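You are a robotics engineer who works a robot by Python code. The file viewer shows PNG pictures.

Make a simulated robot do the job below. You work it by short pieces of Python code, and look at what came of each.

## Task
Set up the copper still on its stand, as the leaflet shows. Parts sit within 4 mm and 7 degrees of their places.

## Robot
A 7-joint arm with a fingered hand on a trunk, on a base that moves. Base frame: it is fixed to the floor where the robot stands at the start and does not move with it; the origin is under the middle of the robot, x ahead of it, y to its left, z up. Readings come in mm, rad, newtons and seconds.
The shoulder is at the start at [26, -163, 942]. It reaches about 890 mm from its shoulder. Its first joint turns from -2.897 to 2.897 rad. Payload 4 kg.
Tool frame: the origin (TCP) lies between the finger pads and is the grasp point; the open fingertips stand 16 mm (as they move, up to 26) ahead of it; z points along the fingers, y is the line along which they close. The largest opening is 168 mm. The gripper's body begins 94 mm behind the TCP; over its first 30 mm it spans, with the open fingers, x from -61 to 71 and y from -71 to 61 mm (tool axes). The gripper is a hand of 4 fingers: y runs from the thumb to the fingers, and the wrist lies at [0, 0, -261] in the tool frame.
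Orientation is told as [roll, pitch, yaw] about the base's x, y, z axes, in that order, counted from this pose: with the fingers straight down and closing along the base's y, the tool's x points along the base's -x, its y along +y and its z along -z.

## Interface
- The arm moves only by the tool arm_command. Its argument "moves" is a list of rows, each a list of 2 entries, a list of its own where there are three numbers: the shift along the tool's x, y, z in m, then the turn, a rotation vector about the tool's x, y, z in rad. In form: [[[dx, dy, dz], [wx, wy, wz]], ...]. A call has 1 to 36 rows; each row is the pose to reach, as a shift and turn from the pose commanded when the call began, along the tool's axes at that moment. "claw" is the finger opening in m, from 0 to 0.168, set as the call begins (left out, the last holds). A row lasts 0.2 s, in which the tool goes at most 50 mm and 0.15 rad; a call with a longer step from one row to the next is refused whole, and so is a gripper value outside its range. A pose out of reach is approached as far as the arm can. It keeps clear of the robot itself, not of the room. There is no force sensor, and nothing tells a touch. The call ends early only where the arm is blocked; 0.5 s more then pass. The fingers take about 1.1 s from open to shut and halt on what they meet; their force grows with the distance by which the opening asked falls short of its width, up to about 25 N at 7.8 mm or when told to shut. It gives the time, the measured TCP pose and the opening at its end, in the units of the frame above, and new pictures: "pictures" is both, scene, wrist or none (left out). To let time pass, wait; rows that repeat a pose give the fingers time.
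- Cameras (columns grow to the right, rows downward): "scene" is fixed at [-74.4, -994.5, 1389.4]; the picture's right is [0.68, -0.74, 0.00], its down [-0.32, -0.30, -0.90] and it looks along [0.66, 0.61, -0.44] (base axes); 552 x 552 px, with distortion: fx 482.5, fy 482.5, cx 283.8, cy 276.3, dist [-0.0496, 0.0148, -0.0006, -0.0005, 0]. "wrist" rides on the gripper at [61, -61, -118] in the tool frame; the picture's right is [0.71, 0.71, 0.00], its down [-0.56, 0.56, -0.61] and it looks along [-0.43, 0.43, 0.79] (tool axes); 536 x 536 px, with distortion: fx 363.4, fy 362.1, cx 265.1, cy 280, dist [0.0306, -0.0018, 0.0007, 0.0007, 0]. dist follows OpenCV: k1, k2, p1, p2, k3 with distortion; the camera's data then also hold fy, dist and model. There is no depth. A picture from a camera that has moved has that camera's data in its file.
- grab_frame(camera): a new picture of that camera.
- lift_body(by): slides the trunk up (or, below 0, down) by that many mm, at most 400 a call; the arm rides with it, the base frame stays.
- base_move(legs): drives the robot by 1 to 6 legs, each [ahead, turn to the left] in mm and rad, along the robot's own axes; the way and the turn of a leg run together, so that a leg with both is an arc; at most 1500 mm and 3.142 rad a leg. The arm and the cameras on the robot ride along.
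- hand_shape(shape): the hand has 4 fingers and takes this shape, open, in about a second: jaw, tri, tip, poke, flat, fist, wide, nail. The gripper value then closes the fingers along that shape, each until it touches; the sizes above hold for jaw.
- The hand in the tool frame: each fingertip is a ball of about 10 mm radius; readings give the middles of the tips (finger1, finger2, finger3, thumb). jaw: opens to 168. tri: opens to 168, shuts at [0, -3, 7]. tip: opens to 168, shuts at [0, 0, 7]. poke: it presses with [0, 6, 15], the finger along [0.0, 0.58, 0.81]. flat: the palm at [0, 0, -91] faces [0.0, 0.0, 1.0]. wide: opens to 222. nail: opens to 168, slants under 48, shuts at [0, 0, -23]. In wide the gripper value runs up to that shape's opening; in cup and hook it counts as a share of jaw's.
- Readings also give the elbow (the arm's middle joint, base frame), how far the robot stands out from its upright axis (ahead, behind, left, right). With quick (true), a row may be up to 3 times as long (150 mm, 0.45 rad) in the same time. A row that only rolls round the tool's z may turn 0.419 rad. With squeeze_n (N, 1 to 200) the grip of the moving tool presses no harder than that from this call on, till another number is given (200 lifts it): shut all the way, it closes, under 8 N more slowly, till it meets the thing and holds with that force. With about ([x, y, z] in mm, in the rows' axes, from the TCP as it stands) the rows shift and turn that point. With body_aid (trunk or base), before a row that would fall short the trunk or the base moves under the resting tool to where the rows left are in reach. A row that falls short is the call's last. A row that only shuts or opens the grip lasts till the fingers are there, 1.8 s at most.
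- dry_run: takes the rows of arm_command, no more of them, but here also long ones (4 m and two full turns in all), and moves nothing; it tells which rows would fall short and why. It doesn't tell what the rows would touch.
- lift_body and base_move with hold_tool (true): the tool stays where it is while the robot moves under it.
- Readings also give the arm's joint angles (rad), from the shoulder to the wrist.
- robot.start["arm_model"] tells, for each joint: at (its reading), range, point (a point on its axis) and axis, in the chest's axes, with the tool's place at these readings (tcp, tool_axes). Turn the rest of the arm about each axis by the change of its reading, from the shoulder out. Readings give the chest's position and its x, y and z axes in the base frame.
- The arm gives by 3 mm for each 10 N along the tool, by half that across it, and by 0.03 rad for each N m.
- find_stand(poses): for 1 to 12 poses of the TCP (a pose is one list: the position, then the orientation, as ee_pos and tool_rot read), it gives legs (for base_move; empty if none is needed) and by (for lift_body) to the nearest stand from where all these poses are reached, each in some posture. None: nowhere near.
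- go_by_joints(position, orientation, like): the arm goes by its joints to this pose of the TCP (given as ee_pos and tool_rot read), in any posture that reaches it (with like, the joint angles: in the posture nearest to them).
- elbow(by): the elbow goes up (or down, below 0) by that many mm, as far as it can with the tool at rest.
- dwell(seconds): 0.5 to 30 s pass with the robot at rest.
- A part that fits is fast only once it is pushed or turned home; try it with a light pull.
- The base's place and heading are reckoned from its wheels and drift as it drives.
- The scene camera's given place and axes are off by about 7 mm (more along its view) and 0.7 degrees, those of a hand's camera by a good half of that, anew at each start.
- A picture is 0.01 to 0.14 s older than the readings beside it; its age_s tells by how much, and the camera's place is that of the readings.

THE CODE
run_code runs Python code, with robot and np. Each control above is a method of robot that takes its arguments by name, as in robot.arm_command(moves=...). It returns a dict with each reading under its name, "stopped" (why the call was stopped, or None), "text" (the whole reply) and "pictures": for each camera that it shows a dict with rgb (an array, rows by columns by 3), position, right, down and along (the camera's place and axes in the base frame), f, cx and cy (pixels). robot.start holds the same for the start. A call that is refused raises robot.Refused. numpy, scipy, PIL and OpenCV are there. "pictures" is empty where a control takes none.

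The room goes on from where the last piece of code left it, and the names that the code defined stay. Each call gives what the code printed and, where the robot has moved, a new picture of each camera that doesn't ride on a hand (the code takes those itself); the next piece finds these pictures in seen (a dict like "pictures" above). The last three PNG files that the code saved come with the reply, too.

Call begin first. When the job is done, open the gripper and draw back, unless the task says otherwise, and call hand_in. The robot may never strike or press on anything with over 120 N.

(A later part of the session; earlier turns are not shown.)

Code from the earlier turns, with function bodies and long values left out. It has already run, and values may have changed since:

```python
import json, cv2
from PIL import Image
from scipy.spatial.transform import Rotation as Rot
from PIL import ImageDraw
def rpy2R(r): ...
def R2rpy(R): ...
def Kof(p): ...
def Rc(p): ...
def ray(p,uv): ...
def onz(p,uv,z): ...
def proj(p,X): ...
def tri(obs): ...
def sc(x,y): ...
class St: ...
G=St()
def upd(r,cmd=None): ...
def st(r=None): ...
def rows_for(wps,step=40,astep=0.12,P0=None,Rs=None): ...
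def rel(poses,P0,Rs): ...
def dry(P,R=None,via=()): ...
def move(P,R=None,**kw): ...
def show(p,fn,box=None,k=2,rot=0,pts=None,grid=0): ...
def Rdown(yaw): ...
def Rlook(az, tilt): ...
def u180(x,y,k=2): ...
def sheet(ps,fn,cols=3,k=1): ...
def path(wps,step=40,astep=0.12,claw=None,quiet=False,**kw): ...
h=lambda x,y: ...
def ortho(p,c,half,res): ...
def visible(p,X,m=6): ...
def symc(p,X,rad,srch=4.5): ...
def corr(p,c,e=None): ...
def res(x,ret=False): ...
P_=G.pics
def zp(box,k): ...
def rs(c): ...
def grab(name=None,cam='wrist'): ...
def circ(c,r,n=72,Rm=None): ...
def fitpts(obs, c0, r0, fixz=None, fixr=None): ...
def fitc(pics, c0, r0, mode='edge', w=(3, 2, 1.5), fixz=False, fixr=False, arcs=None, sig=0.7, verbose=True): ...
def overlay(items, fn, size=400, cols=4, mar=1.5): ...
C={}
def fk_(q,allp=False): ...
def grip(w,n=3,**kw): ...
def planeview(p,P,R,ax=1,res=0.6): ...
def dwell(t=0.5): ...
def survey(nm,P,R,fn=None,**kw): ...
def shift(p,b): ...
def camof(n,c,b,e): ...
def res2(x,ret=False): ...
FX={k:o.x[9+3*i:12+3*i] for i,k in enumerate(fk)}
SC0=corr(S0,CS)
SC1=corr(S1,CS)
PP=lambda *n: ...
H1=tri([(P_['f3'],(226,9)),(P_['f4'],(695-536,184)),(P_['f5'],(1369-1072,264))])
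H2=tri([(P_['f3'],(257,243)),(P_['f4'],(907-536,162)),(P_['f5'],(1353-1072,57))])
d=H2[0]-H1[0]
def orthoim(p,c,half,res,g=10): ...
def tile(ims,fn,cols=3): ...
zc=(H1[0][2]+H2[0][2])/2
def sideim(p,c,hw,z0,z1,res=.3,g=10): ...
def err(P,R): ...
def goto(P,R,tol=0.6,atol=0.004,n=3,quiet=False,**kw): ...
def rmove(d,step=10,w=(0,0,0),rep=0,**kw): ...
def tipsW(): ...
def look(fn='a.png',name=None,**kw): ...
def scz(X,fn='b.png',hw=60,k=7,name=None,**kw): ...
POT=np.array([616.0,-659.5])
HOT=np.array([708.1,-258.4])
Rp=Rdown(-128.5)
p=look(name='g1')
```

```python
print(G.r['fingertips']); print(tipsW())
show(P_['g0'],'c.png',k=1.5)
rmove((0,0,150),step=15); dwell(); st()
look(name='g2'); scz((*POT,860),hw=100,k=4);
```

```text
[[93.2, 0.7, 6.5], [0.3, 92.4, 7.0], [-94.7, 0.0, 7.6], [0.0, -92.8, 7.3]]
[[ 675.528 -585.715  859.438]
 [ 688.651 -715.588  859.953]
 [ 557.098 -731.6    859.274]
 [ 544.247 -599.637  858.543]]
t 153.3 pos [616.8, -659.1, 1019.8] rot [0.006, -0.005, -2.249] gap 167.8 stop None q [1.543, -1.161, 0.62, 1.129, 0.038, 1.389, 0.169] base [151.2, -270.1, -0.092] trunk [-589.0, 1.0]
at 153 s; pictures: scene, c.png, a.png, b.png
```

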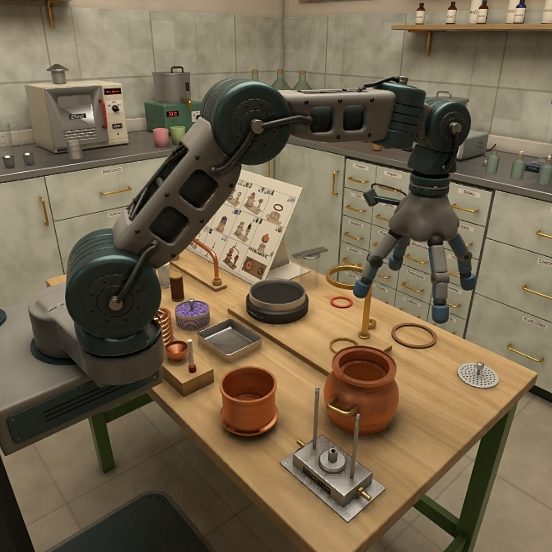

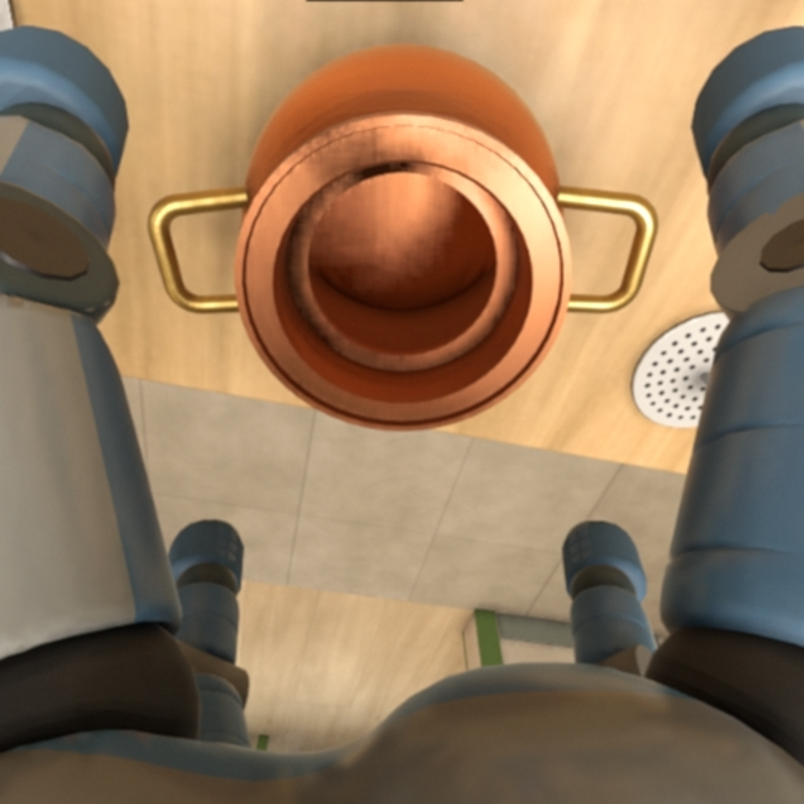

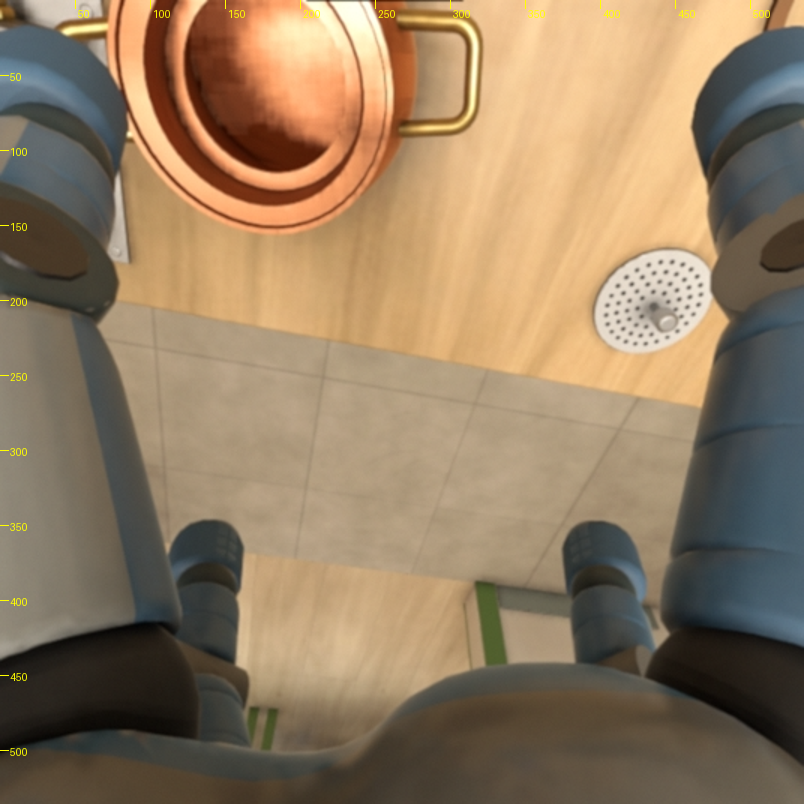

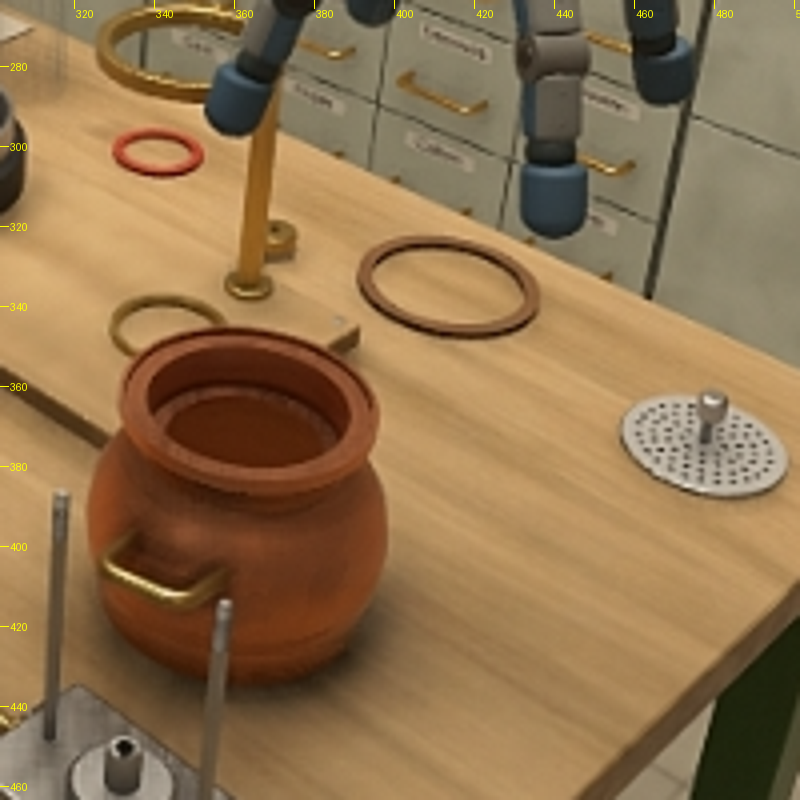

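```python
X=onz(P_['g2'],(252/1.5,75/1.5),872); print(X)
survey('g3',(545,-625,1000),Rp)
survey('g4',(545,-625,1000),Rdown(-60))
c=fitc(PP('g3','g4'),X,45,'out+',w=(8,5,3,2,1.5),fixz=True)
c2=fitc(PP('g3','g4'),c[:3],45,'out+',w=(2,1.5))
tile([orthoim(P_[n],(c[0],c[1],837.5),110,.42) for n in('g3','g4')],'a.png')
overlay([(P_['g3'],[c]),(P_['g4'],[c])],'b.png')
```

```text
[ 549.207 -611.743  872.   ]
circle [ 549.273 -617.117  872.      45.053] n [90, 90] mad 0.26
circle [ 549.233 -617.084  872.173   45.015] n [90, 90] mad 0.26
at 158 s; pictures: scene, a.png, b.png
```

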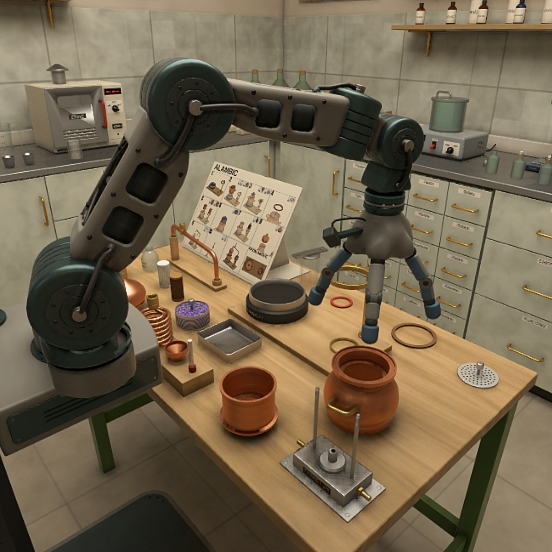

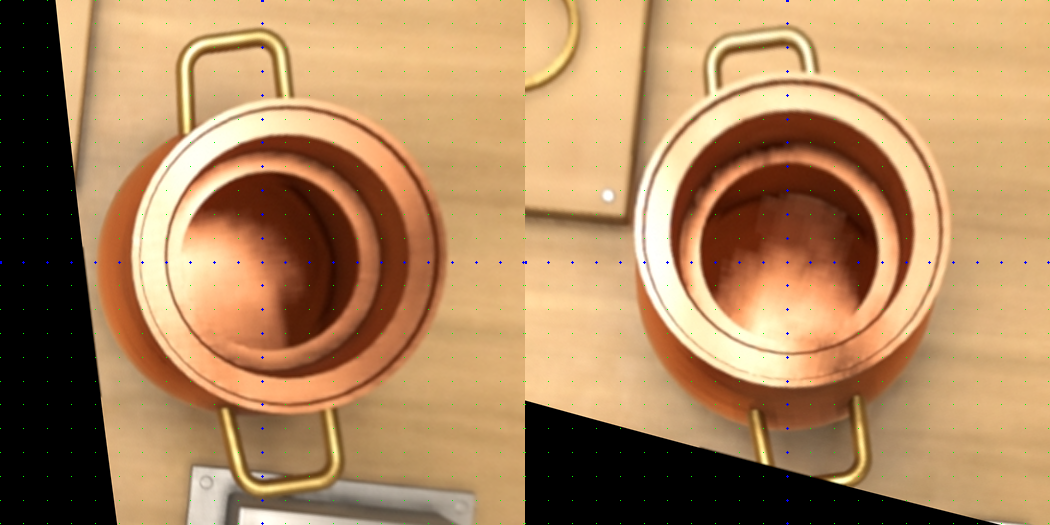

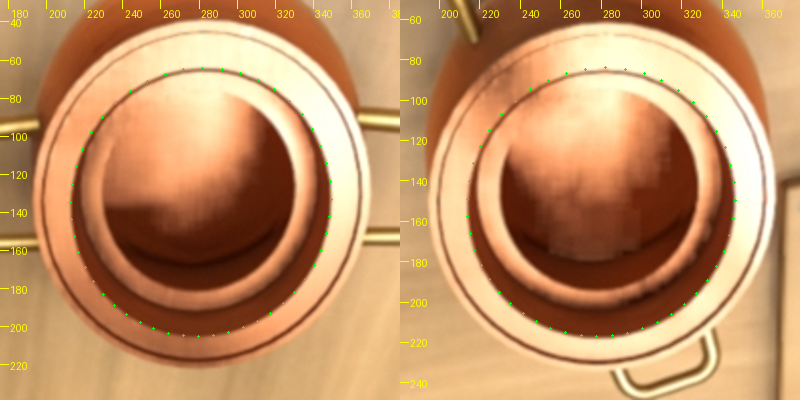

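```python
POT=c[:2].copy()
move((*POT,1000),Rp,quiet=True)
for z in (930,895):
    goto((*POT,z),Rp,step=20,n=1)
    p=look(name='g0'); c=fitc([p],(*POT,872.2),45,'out+',fixz=True)
    assert np.linalg.norm(c[:2]-POT)<3
goto((*POT,869),Rp,step=15,n=1)
p=look(name='g1'); c=fitc([p],(*POT,872.2),45,'out+',fixz=True); scz((*POT,860));
```

```text
t 163.1 pos [549.7, -615.2, 932.8] rot [-0.001, 0.005, -2.235] gap 167.8 stop None q [1.878, -1.532, 0.604, 1.485, -0.01, 1.054, 0.237] base [151.2, -270.1, -0.092] trunk [-589.0, 1.0]
circle [ 550.493 -616.884  872.2     45.446] n [90] mad 0.21
t 165.9 pos [549.5, -617.6, 894.9] rot [0.0, 0.0, -2.243] gap 167.8 stop None q [1.876, -1.531, 0.665, 1.52, 0.0, 0.955, 0.237] base [151.2, -270.1, -0.092] trunk [-589.0, 1.0]
circle [ 549.399 -617.915  872.2     45.387] n [82] mad 0.02
t 168.1 pos [548.1, -616.4, 867.2] rot [0.0, 0.0, -2.245] gap 167.8 stop None q [1.892, -1.548, 0.717, 1.524, 0.0, 0.899, 0.239] base [151.2, -270.1, -0.092] trunk [-589.0, 1.0]
circle [ 549.378 -619.663  872.2     45.635] n [85] mad 0.02
at 168 s; pictures: scene, a.png, b.png
```

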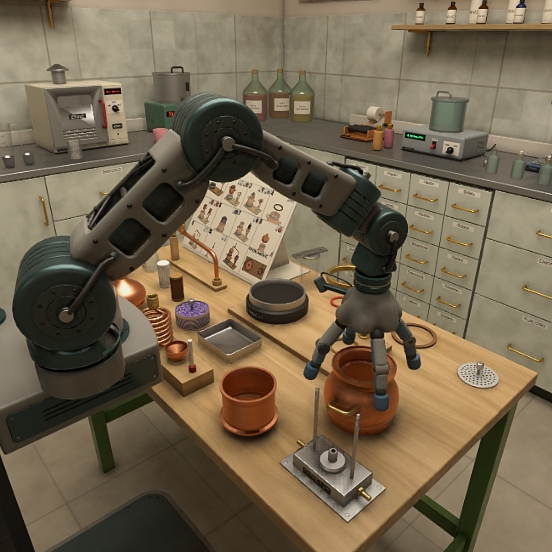

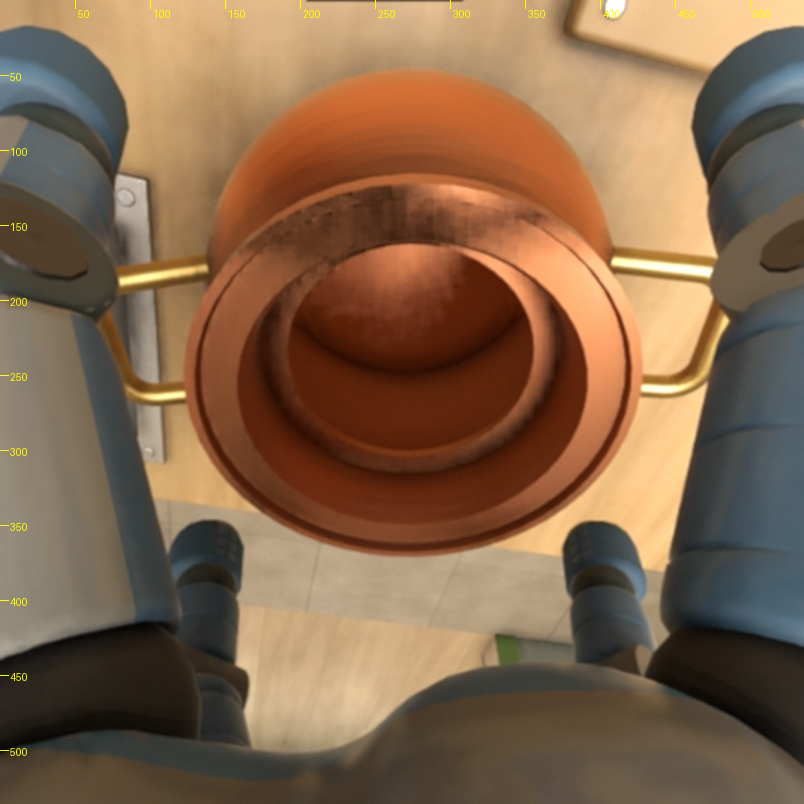

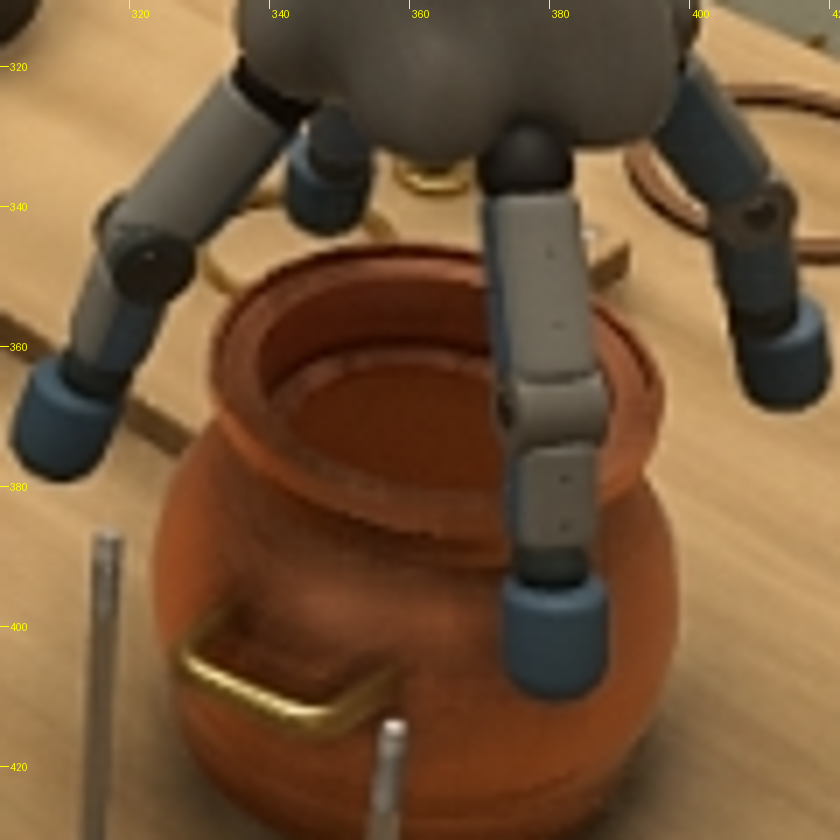

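```python
def inhand(p,c): return p['R'].T@(c[:3]-p['tcp'])
cum=np.zeros(3)
for d in [(0,0,0),(0,0,1),(0,0,1),(1,0,0),(1,0,0),(0,-1,0),(0,-1,0),(-2,2,0),(0,0,-2),(0,0,2)]:
    rmove(d,rep=1); dwell(); cum+=d; p=grab(); c=fitc([p],(*POT,872.2),45,'out+',fixr=True,verbose=False)
    print(cum,'read',G.mP-[548.1,-616.4,867.2],G.r['tool_rot'],'vis',np.array([*POT,872.2])-(c[:3]-G.mP)-[548.1,-616.4,867.2])
```

```text
[0. 0. 0.] read [0. 0. 0.] [0.0, 0.0, -2.245] vis [ 0.119  1.34  -1.604]
[0. 0. 1.] read [ 1.2 -1.2  0.6] [0.0, 0.0, -2.245] vis [-0.541 -0.341 -0.705]
[0. 0. 2.] read [1.  0.1 2.5] [0.0, 0.0, -2.245] vis [0.236 0.712 1.742]
[1. 0. 2.] read [ 1.5 -0.5  3.4] [0.0, 0.0, -2.245] vis [ 0.981 -0.653  2.435]
[2. 0. 2.] read [ 2.2 -1.   2.2] [0.0, 0.0, -2.245] vis [ 2.222 -0.875  0.38 ]
[ 2. -1.  2.] read [ 1.6 -2.3  2.4] [0.0, 0.0, -2.245] vis [ 1.641 -1.207  1.79 ]
[ 2. -2.  2.] read [ 3.1 -0.8  2.7] [0.0, 0.0, -2.243] vis [2.133 0.097 0.621]
[0. 0. 2.] read [ 1.3 -0.4  3. ] [0.0, 0.0, -2.245] vis [0.331 0.201 2.53 ]
[0. 0. 0.] read [ 0.1 -0.6  1. ] [0.0, 0.0, -2.245] vis [-1.24  -0.432  0.283]
[0. 0. 2.] read [-0.2 -2.4  2.8] [0.0, 0.0, -2.245] vis [-1.993 -1.15   1.665]
at 179 s; pictures: scene
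```

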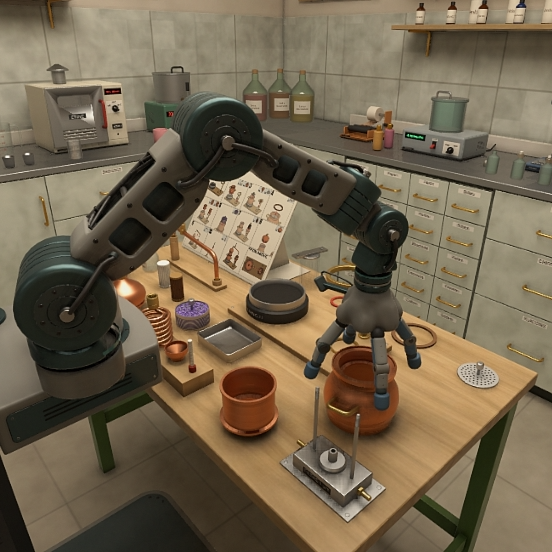

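```python
G.P=np.array([548.5,-617.0,869.6]); G.R=G.mR.copy()
def upd(r):
    G.r=r; G.mP=np.array(r['ee_pos'],float); G.mR=rpy2R(r['tool_rot']); return r
def resync(): G.P,G.R=G.mP.copy(),G.mR.copy()
def filt(a=0.3):
    G.P=G.P+a*(G.mP-G.P); G.R=Rot.from_rotvec(a*Rot.from_matrix(G.mR@G.R.T).as_rotvec()).as_matrix()@G.R
def path(wps,step=40,astep=0.12,claw=None,quiet=False,free=True,settle=True,lim=7,**kw):
    ps=rows_for(wps,step,astep)
    while ps:
        ch,ps=ps[:36],ps[36:]
        a=dict(moves=rel(ch,G.P,G.R),**kw)
        if claw is not None: a['claw']=claw/1000
        r=upd(robot.arm_command(**a)); G.P,G.R=ch[-1]
        e=np.linalg.norm(G.mP-G.P); ea=np.linalg.norm(Rot.from_matrix(G.mR.T@G.R).as_rotvec())
        if r['stopped'] or e>lim or ea>0.05:
            print('!! STOPPED/SHORT',r['stopped'],round(e,1),round(ea,3),r['text'][:400].split('time:')[0]); dwell(); resync(); st(); raise RuntimeError('stopped')
    if settle:
        dwell()
        if free: filt()
    if not quiet: st()
    return r
def move(P,R=None,**kw): return path([(P,R)],**kw)
def goto(P,R,**kw):
    move(P,R,quiet=True,**kw)
    if np.linalg.norm(G.P-P)>0.5: move(P,R,quiet=True,**kw)
    st()
def rmove(d,step=10,free=False,**kw): return move(G.P+np.array(d,float),None,step=step,free=free,**kw)
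def survey(nm,P,R,fn=None,**kw):
    move(P,R,quiet=True,**kw); p=grab(nm)
    if fn: show(p,fn,k=2,rot=0,grid=50)
    return p
def grip(w,n=3,**kw):
    r=upd(robot.arm_command(moves=[[[0,0,0],[0,0,0]]]*n,claw=w/1000,**kw)); print('gap',r['finger_gap'],r['fingertips'],'tcp',r['ee_pos']); return r
grip(130,2); grip(0,5)
p=grab(); c=fitc([p],(*POT,872.2),45,'out+',fixr=True); print(inhand(p,c))
rmove((0,0,25),step=5); print(G.r['fingertips'])
p=look(); c=fitc([p],(*POT,897.2),45,'out+',fixr=True,w=(6,4,2,1.5)); print(inhand(p,c)); scz((*POT,860));
```

```text
gap 129.1 [[75.0, -0.7, 7.4], [-0.2, 75.3, 5.8], [-74.7, -0.7, 6.0], [0.3, -74.1, 7.4]] tcp [547.8, -618.8, 870.0]
gap 101.0 [[61.2, 0.3, 6.5], [0.4, 61.3, 7.2], [-58.7, 0.5, 6.9], [0.6, -60.0, 5.7]] tcp [548.2, -619.2, 869.7]
circle [ 549.097 -616.102  870.965   45.   ] n [53] mad 0.63
[ 2.98  -1.233 -1.265]
t 185.6 pos [549.8, -617.3, 893.4] rot [0.0, 0.0, -2.243] gap 101.0 stop None q [1.874, -1.529, 0.656, 1.527, 0.0, 0.956, 0.237] base [151.2, -270.1, -0.092] trunk [-589.0, 1.0]
[[61.2, 0.3, 6.5], [0.4, 61.3, 7.2], [-58.7, 0.5, 6.9], [0.6, -60.0, 5.7]]
circle [ 550.512 -616.818  898.724   45.   ] n [89] mad 0.24
[ 0.821  0.257 -5.324]
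at 186 s; pictures: scene, a.png, b.png
```

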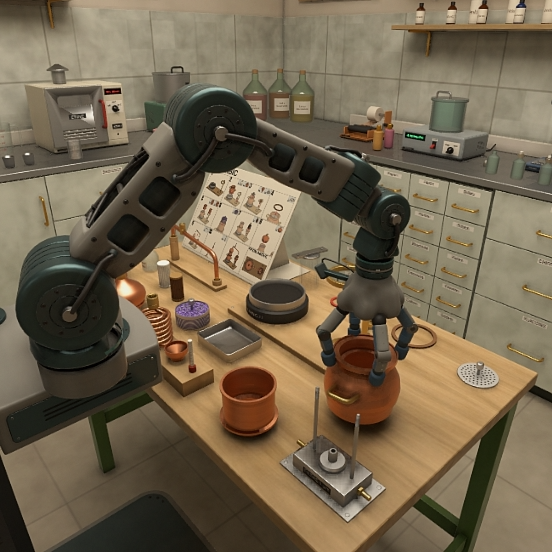

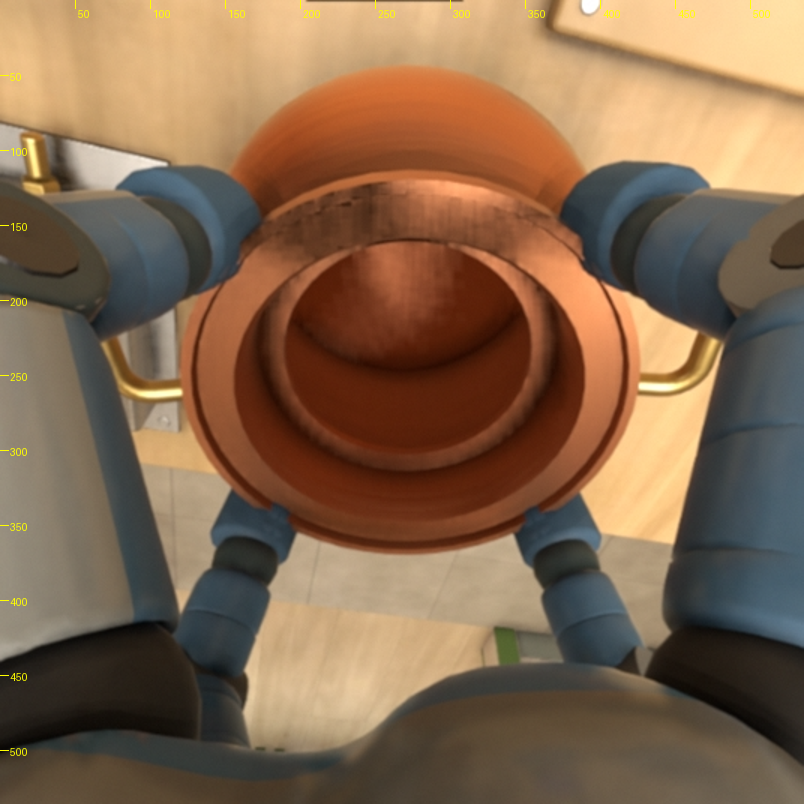

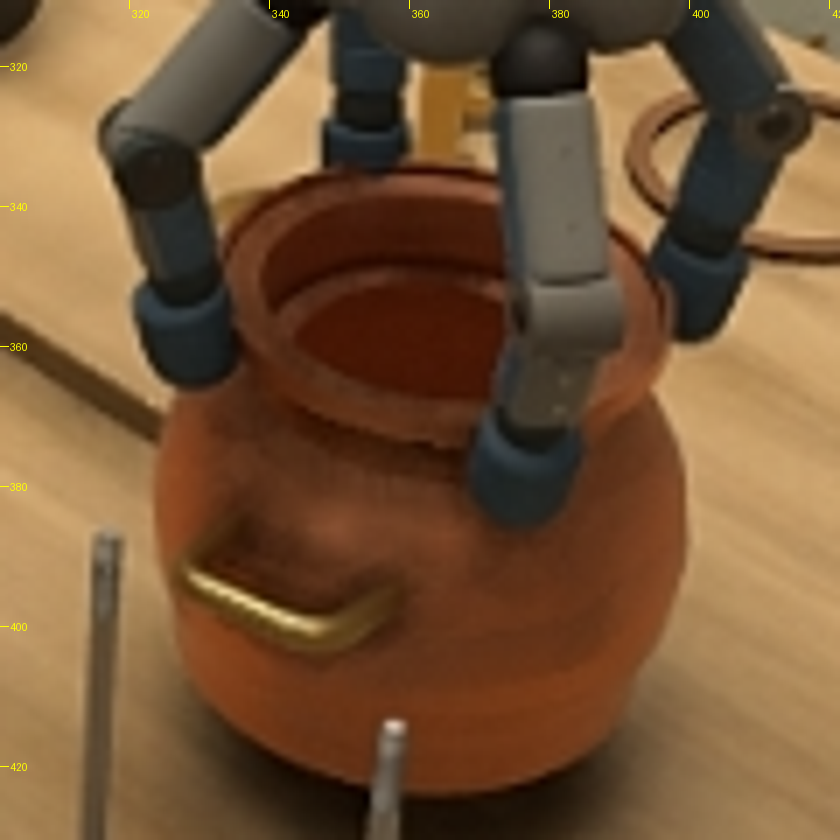

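```python
Rq=Rdown(-50.5)
T=np.array([*HOT,0])-Rq@np.array([1.0,0.4,0])
path([((*POT,1090),None),((600,-400,1090),Rdown(-90)),((T[0],T[1],1080),Rq)],step=25,astep=.08)
goto((T[0],T[1],950),Rq,step=15)
p=look(); c=fitc([p],(*HOT,955),45,'out+',fixr=True,w=(6,4,2,1.5)); print(inhand(p,c)); scz((*HOT,860),pts=proj(SC0,np.concatenate([circ(C['hot'][:3],68),circ(c[:3],45)])));
```

```text
t 191.8 pos [707.8, -258.7, 1078.8] rot [0.003, 0.0, -0.883] gap 100.5 stop None q [0.935, -1.388, 0.487, 1.098, -0.056, 1.555, -0.271] base [151.2, -270.1, -0.092] trunk [-578.0, 12.0]
t 194.6 pos [707.3, -258.3, 950.3] rot [0.002, 0.0, -0.875] gap 100.5 stop None q [1.028, -1.492, 0.599, 1.358, -0.002, 1.183, -0.319] base [151.2, -270.1, -0.092] trunk [-573.0, 17.0]
circle [ 707.736 -257.318  957.035   45.   ] n [84] mad 0.03
[ 0.474  0.978 -6.733]
at 195 s; pictures: scene, a.png, b.png
```

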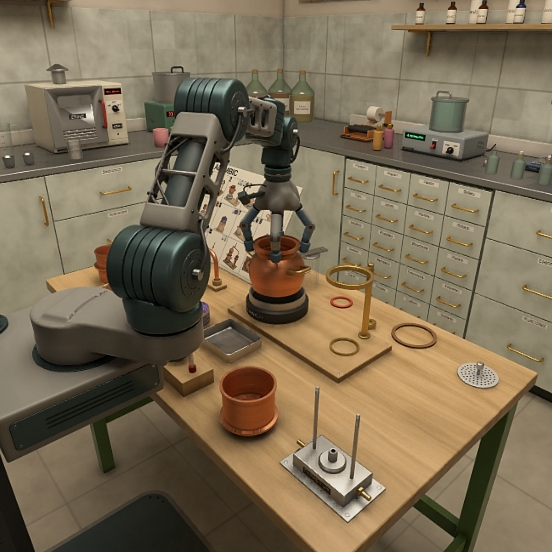

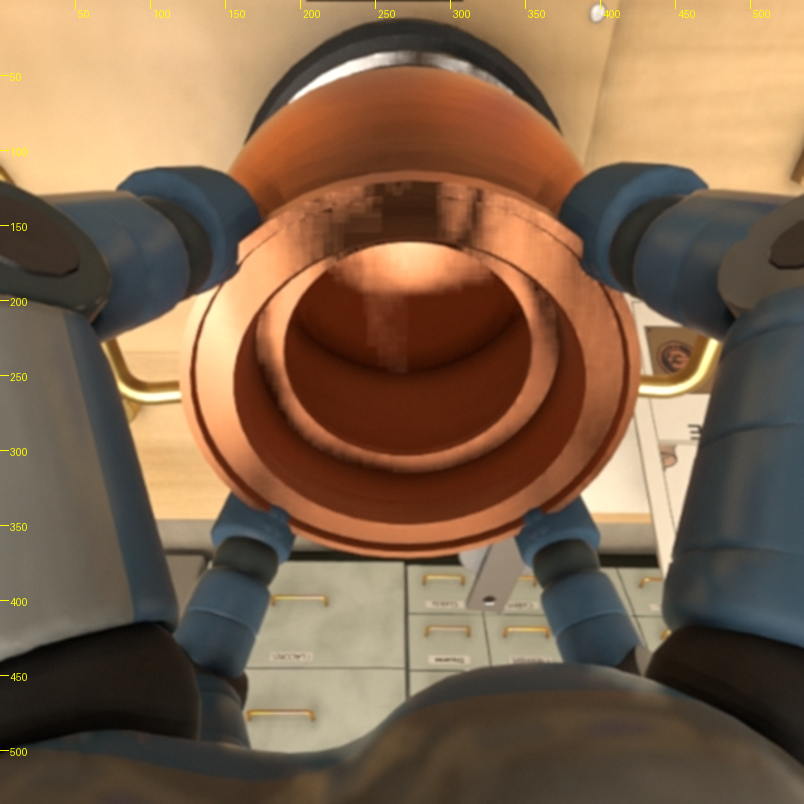

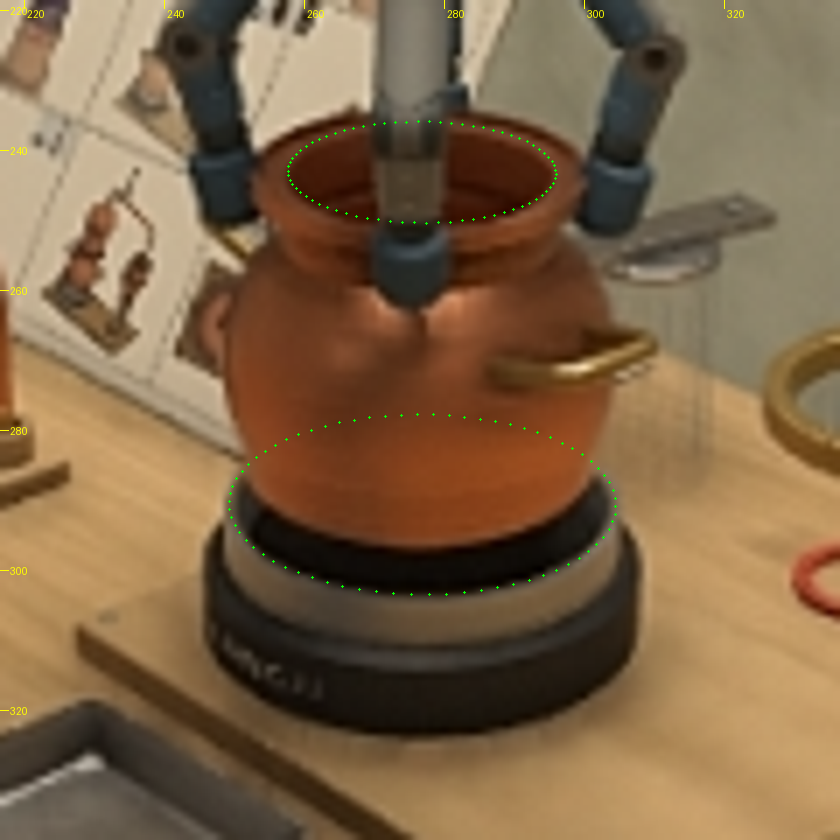

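```python
def creep(zs,chk=None,thr=2.2):
    for z in zs:
        move((G.P[0],G.P[1],z),None,step=4,free=False,quiet=True)
        e=G.mP-G.P; a=Rot.from_matrix(G.mR@G.R.T).as_rotvec()
        print('z',z,'e',e.round(1),'a',(a*1000).round(0),'tips z',np.array(G.r['fingertips'])[:,2],G.r['finger_gap'],chk() if chk else '')
        if e[2]>thr: break
def chk():
    p=grab(); c=fitc([p],p['tcp']+[0,0,6],45,'out+',fixr=True,w=(4,2,1.5),verbose=False); return inhand(p,c).round(1),c[:3].round(1)
rmove((0.3,-0.5,-18),step=6,free=True)
creep([926,923,921,919,917,915,913],chk)
look(); scz((*HOT,860));
```

```text
t 196.4 pos [708.0, -259.8, 933.8] rot [0.002, 0.0, -0.875] gap 100.4 stop None q [1.033, -1.496, 0.623, 1.377, -0.002, 1.14, -0.321] base [151.2, -270.1, -0.092] trunk [-573.0, 17.0]
z 926 e [ 0.   1.  -0.4] a [ 1. -1.  3.] tips z [6.5 6.5 5.8 5.7] 100.4 (array([ 1., -1., -8.]), array([ 706.9, -258.6,  933.6]))
z 923 e [0.5 0.3 0.3] a [ 1. -1.  3.] tips z [6.5 6.5 5.8 5.7] 100.4 (array([ 0.9, -0.1, -6. ]), array([ 708.1, -258.8,  929.3]))
z 921 e [0.6 0.3 1.8] a [ 1. -1.  3.] tips z [6.5 6.5 5.8 5.7] 100.5 (array([ 0.6, -0.8, -7.2]), array([ 707.9, -259.5,  930. ]))
z 919 e [0.3 1.8 1.3] a [2. 1. 5.] tips z [6.2 6.  6.1 5.4] 98.9 (array([ 0.4, -0.9, -6.6]), array([ 707.6, -258.2,  926.9]))
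z 917 e [0.2 1.  2. ] a [2. 1. 5.] tips z [6.2 6.  6.1 5.4] 98.0 (array([  0.3,  -1.1, -10.4]), array([ 707.5, -259.2,  929.4]))
z 915 e [-0.7  0.9  1.1] a [0. 3. 5.] tips z [5.7 6.3 5.6 6.9] 96.6 (array([ 0.7, -0.2, -8.5]), array([ 707. , -258.4,  924.6]))
z 913 e [-1.  -0.4  1.3] a [2. 4. 5.] tips z [5.9 6.2 5.9 5.5] 94.5 (array([-0.7,  0.2, -8. ]), array([ 707.9, -260.5,  922.3]))
at 205 s; pictures: scene, a.png, b.png
```

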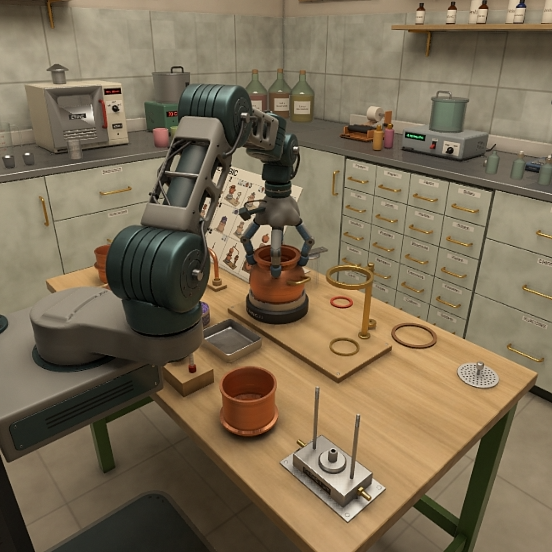

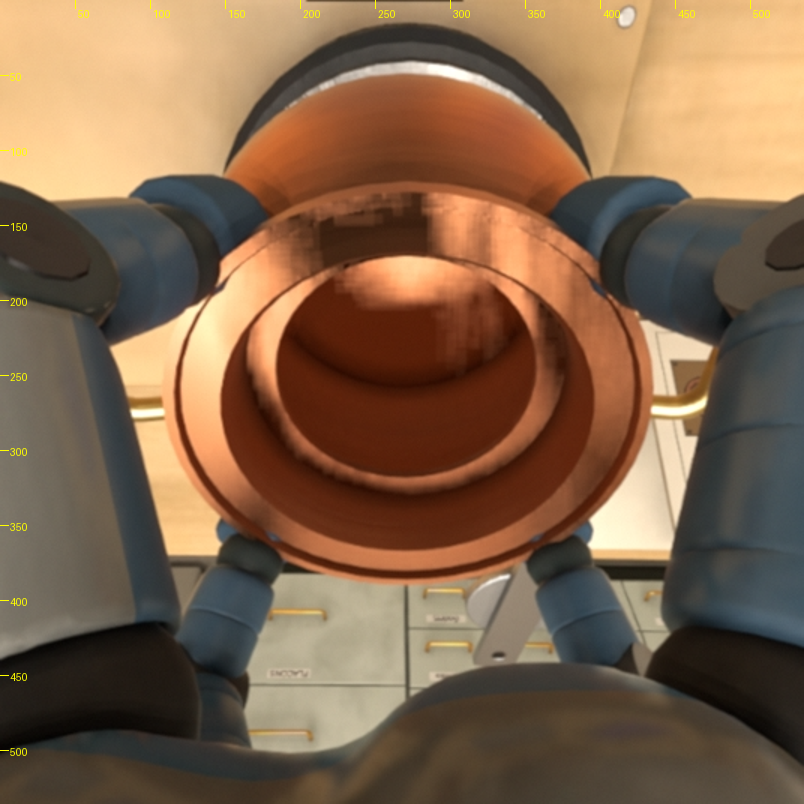

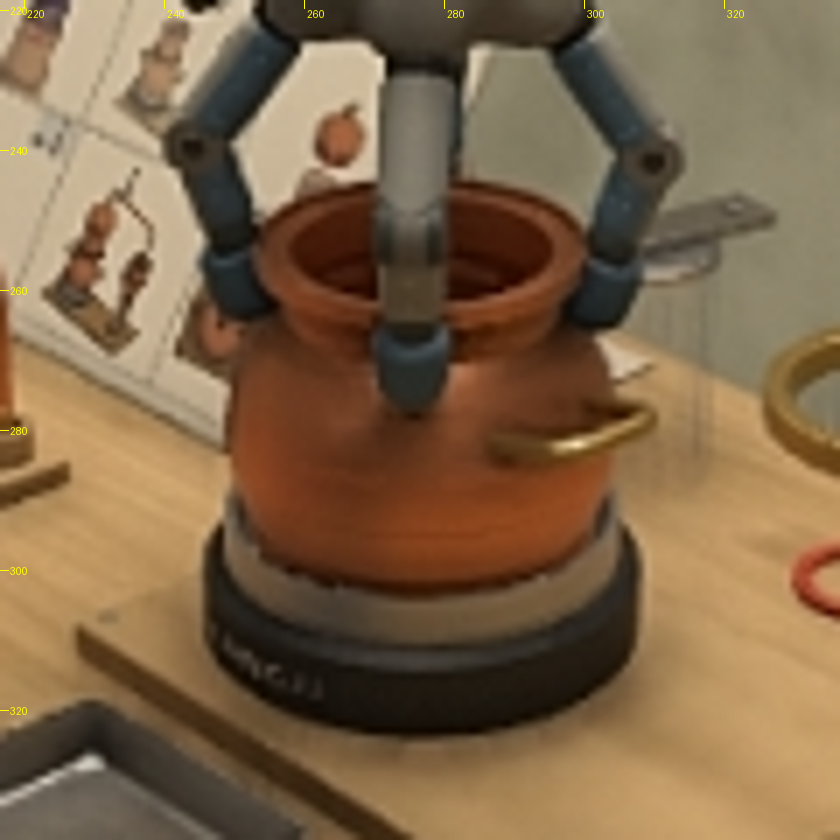

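```python
grip(125,3); grip(168,3)
rmove((0,0,130),step=25,free=True)
survey('h0',(680,-258,1050),Rdown(-50.5))
survey('h1',(700,-230,1050),Rdown(-140))
survey('h2',(700,-290,1050),Rdown(30))
ps=PP('h0','h1','h2')
c=fitc(ps,(*HOT,928),45,'out+',w=(5,3,2,1.5)); C['potseat']=c
c2=fitc(ps,(*HOT,907),35.5,'out+',w=(3,2,1.5)); C['potledge']=c2
for p in ps:
    for k in('s1','s2','s3','nut2'):
        if visible(p,FX[k]): Y,cc=symc(p,FX[k],6); print(k,(Y-FX[k]).round(1),round(cc,2))
tile([orthoim(p,(c[0],c[1],837.5+55),110,.42) for p in ps],'a.png')
```

```text
gap 124.2 [[72.1, -0.2, 6.9], [-0.1, 72.1, 6.4], [-72.5, 0.2, 5.6], [-0.4, -73.4, 7.5]] tcp [707.2, -258.3, 913.5]
gap 167.9 [[92.8, -0.4, 7.2], [-0.1, 93.0, 7.8], [-93.1, -0.4, 7.1], [-0.1, -94.1, 6.8]] tcp [707.3, -258.3, 913.5]
t 210.1 pos [706.8, -258.8, 1043.6] rot [0.0, 0.001, -0.876] gap 167.9 stop None q [0.897, -1.351, 0.449, 1.25, -0.009, 1.442, -0.323] base [151.2, -270.1, -0.092] trunk [-568.0, 22.0]
circle [ 707.915 -259.726  929.108   45.076] n [80, 90, 90] mad 0.25
circle [ 707.932 -259.674  907.618   35.71 ] n [80, 76, 83] mad 0.25
s1 [1.2 0.6 0. ] 0.08
s2 [-3.5  1.3  0. ] 0.78
nut2 [1.3 0.3 0. ] 0.01
s1 [ 0.3 -0.6  0. ] 0.03
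s2 [ 1.1 -0.4  0. ] 0.03
s3 [-0.1 -1.1  0. ] 0.46
nut2 [ 0.3 -0.5  0. ] 0.01
s1 [-3.1 -5.1  0. ] 0.76
s2 [-2.2  5.5  0. ] 0.86
at 221 s; pictures: scene, a.png
```

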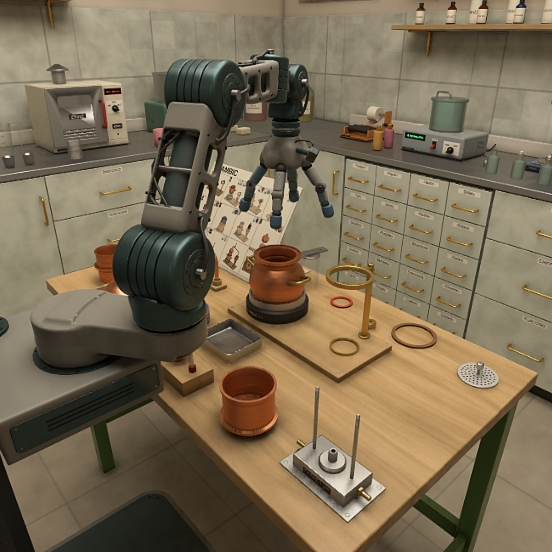

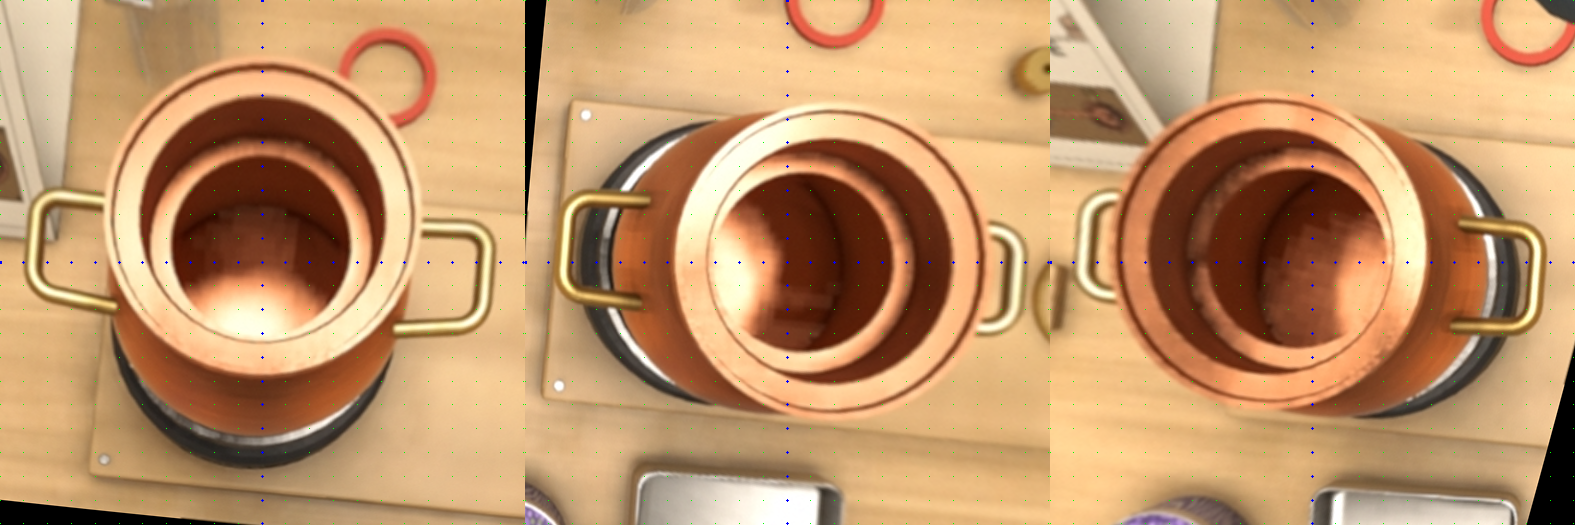

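```python
upd(robot.lift_body(by=G.r['trunk travel left (down, up)'][1])); dwell(); resync()
move((620,-80,1070),Rdown(0))
survey('i0',(600,150,1000),Rdown(0),'a.png')
survey('i1',(620,190,960),Rdown(45),'b.png')
survey('i2',(600,190,960),Rdown(-60),'c.png'); st()
```

```text
t 225.0 pos [619.9, -79.5, 1071.0] rot [-0.001, -0.001, -0.004] gap 167.9 stop None q [0.646, -1.553, 0.389, 1.309, -0.007, 1.443, -0.744] base [151.2, -270.1, -0.092] trunk [-590.0, 0.0]
t 233.6 pos [601.0, 190.4, 961.2] rot [0.002, 0.004, -1.044] gap 167.9 stop None q [-0.094, -1.115, 0.908, 0.857, -0.01, 1.374, 0.604] base [151.2, -270.1, -0.092] trunk [-590.0, 0.0]
at 234 s; pictures: scene, a.png, b.png, c.png
```

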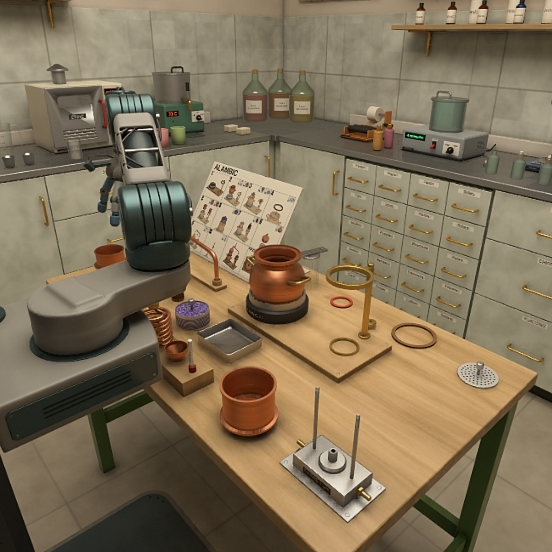

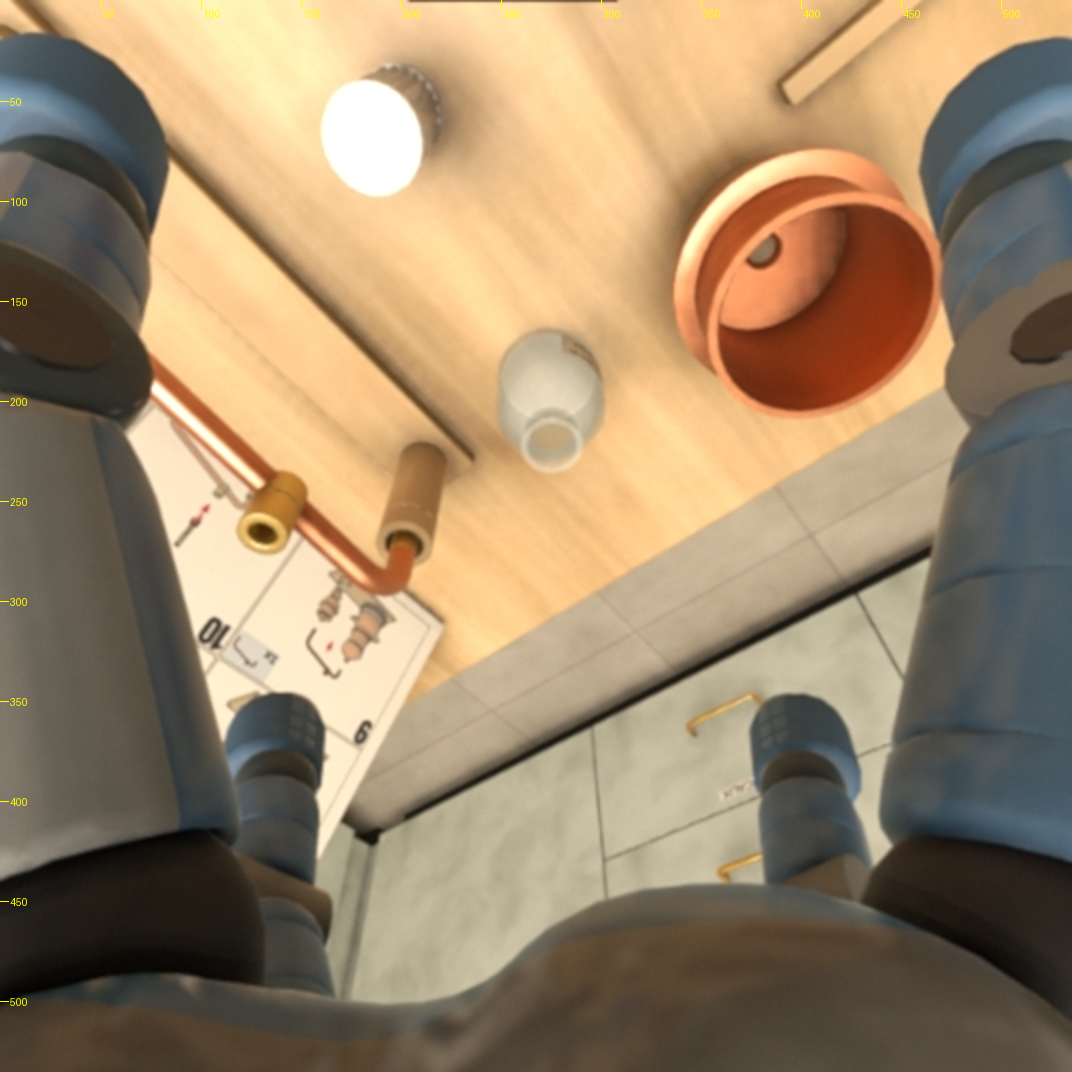

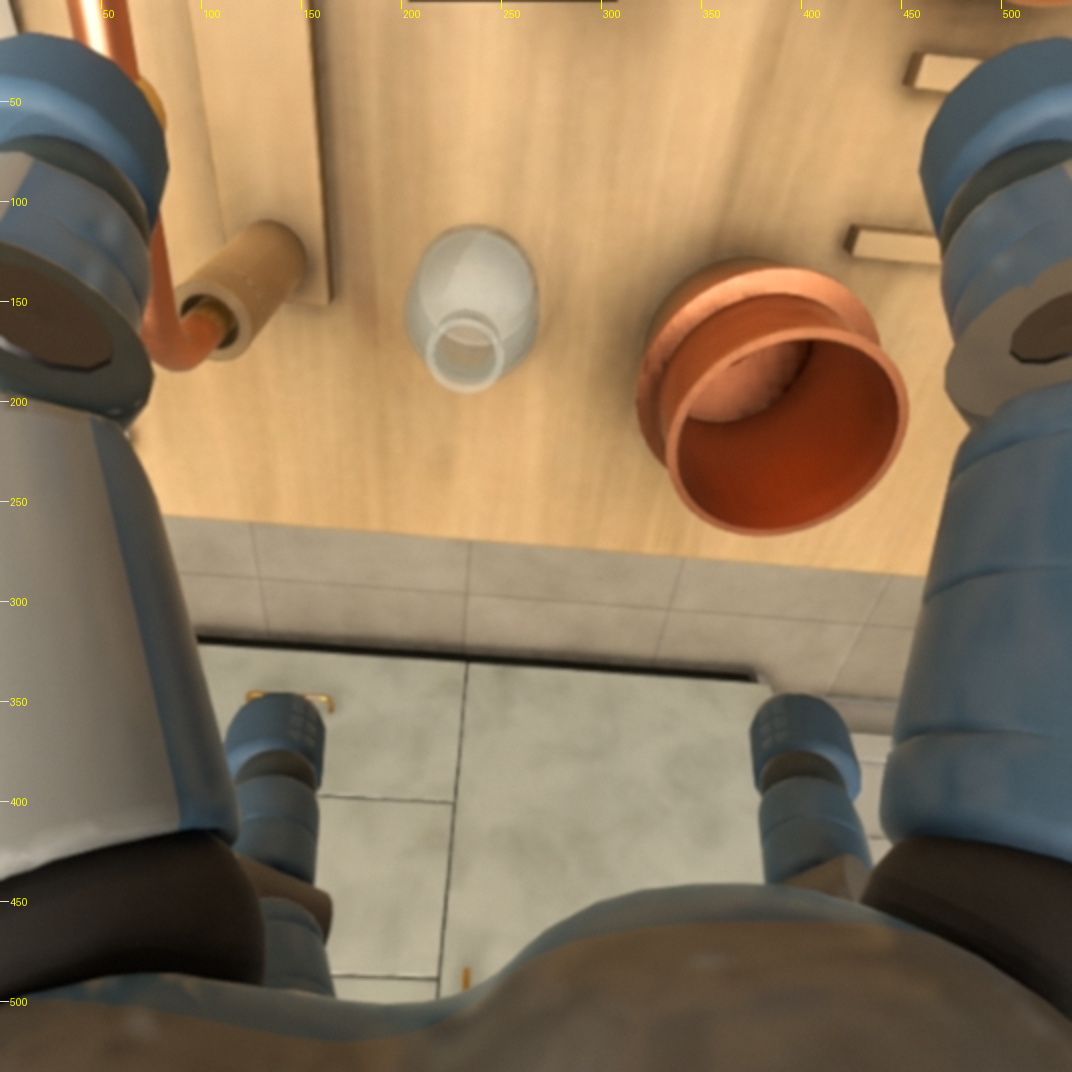

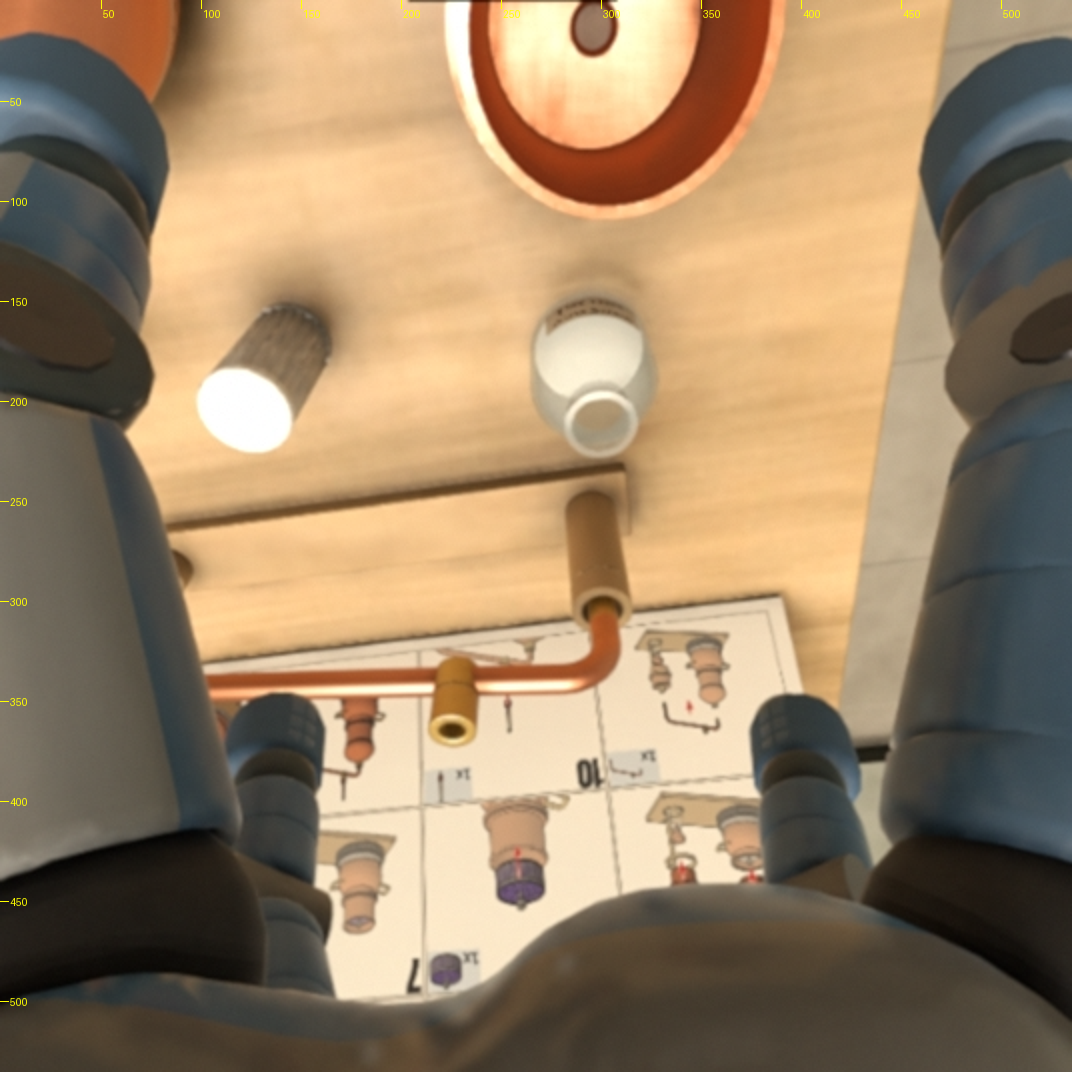

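```python
X,e=tri([(P_['i0'],h(552,442)),(P_['i1'],h(464,356)),(P_['i2'],h(601,424))]);print(X,e)
C['flask']=fitc(PP('i0','i1','i2'),X,11.7,'ridge',w=(2,1.5))
C['bucket']=fitc(PP('i0','i1','b1','b2'),(529,231,848),37,'out+',w=(6,4,3,2,1.5))
print('psock',tri([(P_['i0'],h(262,532)),(P_['i2'],h(452,730))]),'white',tri([(P_['i0'],h(372,138)),(P_['i2'],h(245,409))]))
print('holder top',tri([(P_['i0'],h(405,542)),(P_['i1'],h(208,322)),(P_['i2'],h(602,609))]))
fl=C['flask']
prof=[(764,23),(770,25),(800,25),(810,23),(820,14),(825,12),(836,13)]
tile([sideim(p,fl,45,745,860,.2) for p in (SC0,P_['b3'],P_['b2'])],'a.png')
overlay([(p,[(fl[0],fl[1],z,r_) for z,r_ in [(764,25),(805,25),(fl[2],13)]]) for p in PP('i0','i1','i2','b3')]+[(p,[C['bucket']]) for p in PP('i0','i1','b2')]+[(SC1,[C['bucket']])],'b.png',mar=1.3)
```

```text
[643.478 203.853 837.831] [1.637 0.559 1.242]
circle [643.273 203.634 840.21   12.127] n [90, 90, 90] mad 0.28
circle [530.856 230.514 852.243  37.626] n [52, 80, 90, 90] mad 0.27
psock (array([716.112, 128.1  , 907.7  ]), array([1.129, 1.129])) white (array([607.207,  77.947, 834.376]), array([0.563, 0.563]))
holder top (array([722.463, 188.114, 850.847]), array([1.641, 0.671, 1.004]))
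at 234 s; pictures: a.png, b.png
```

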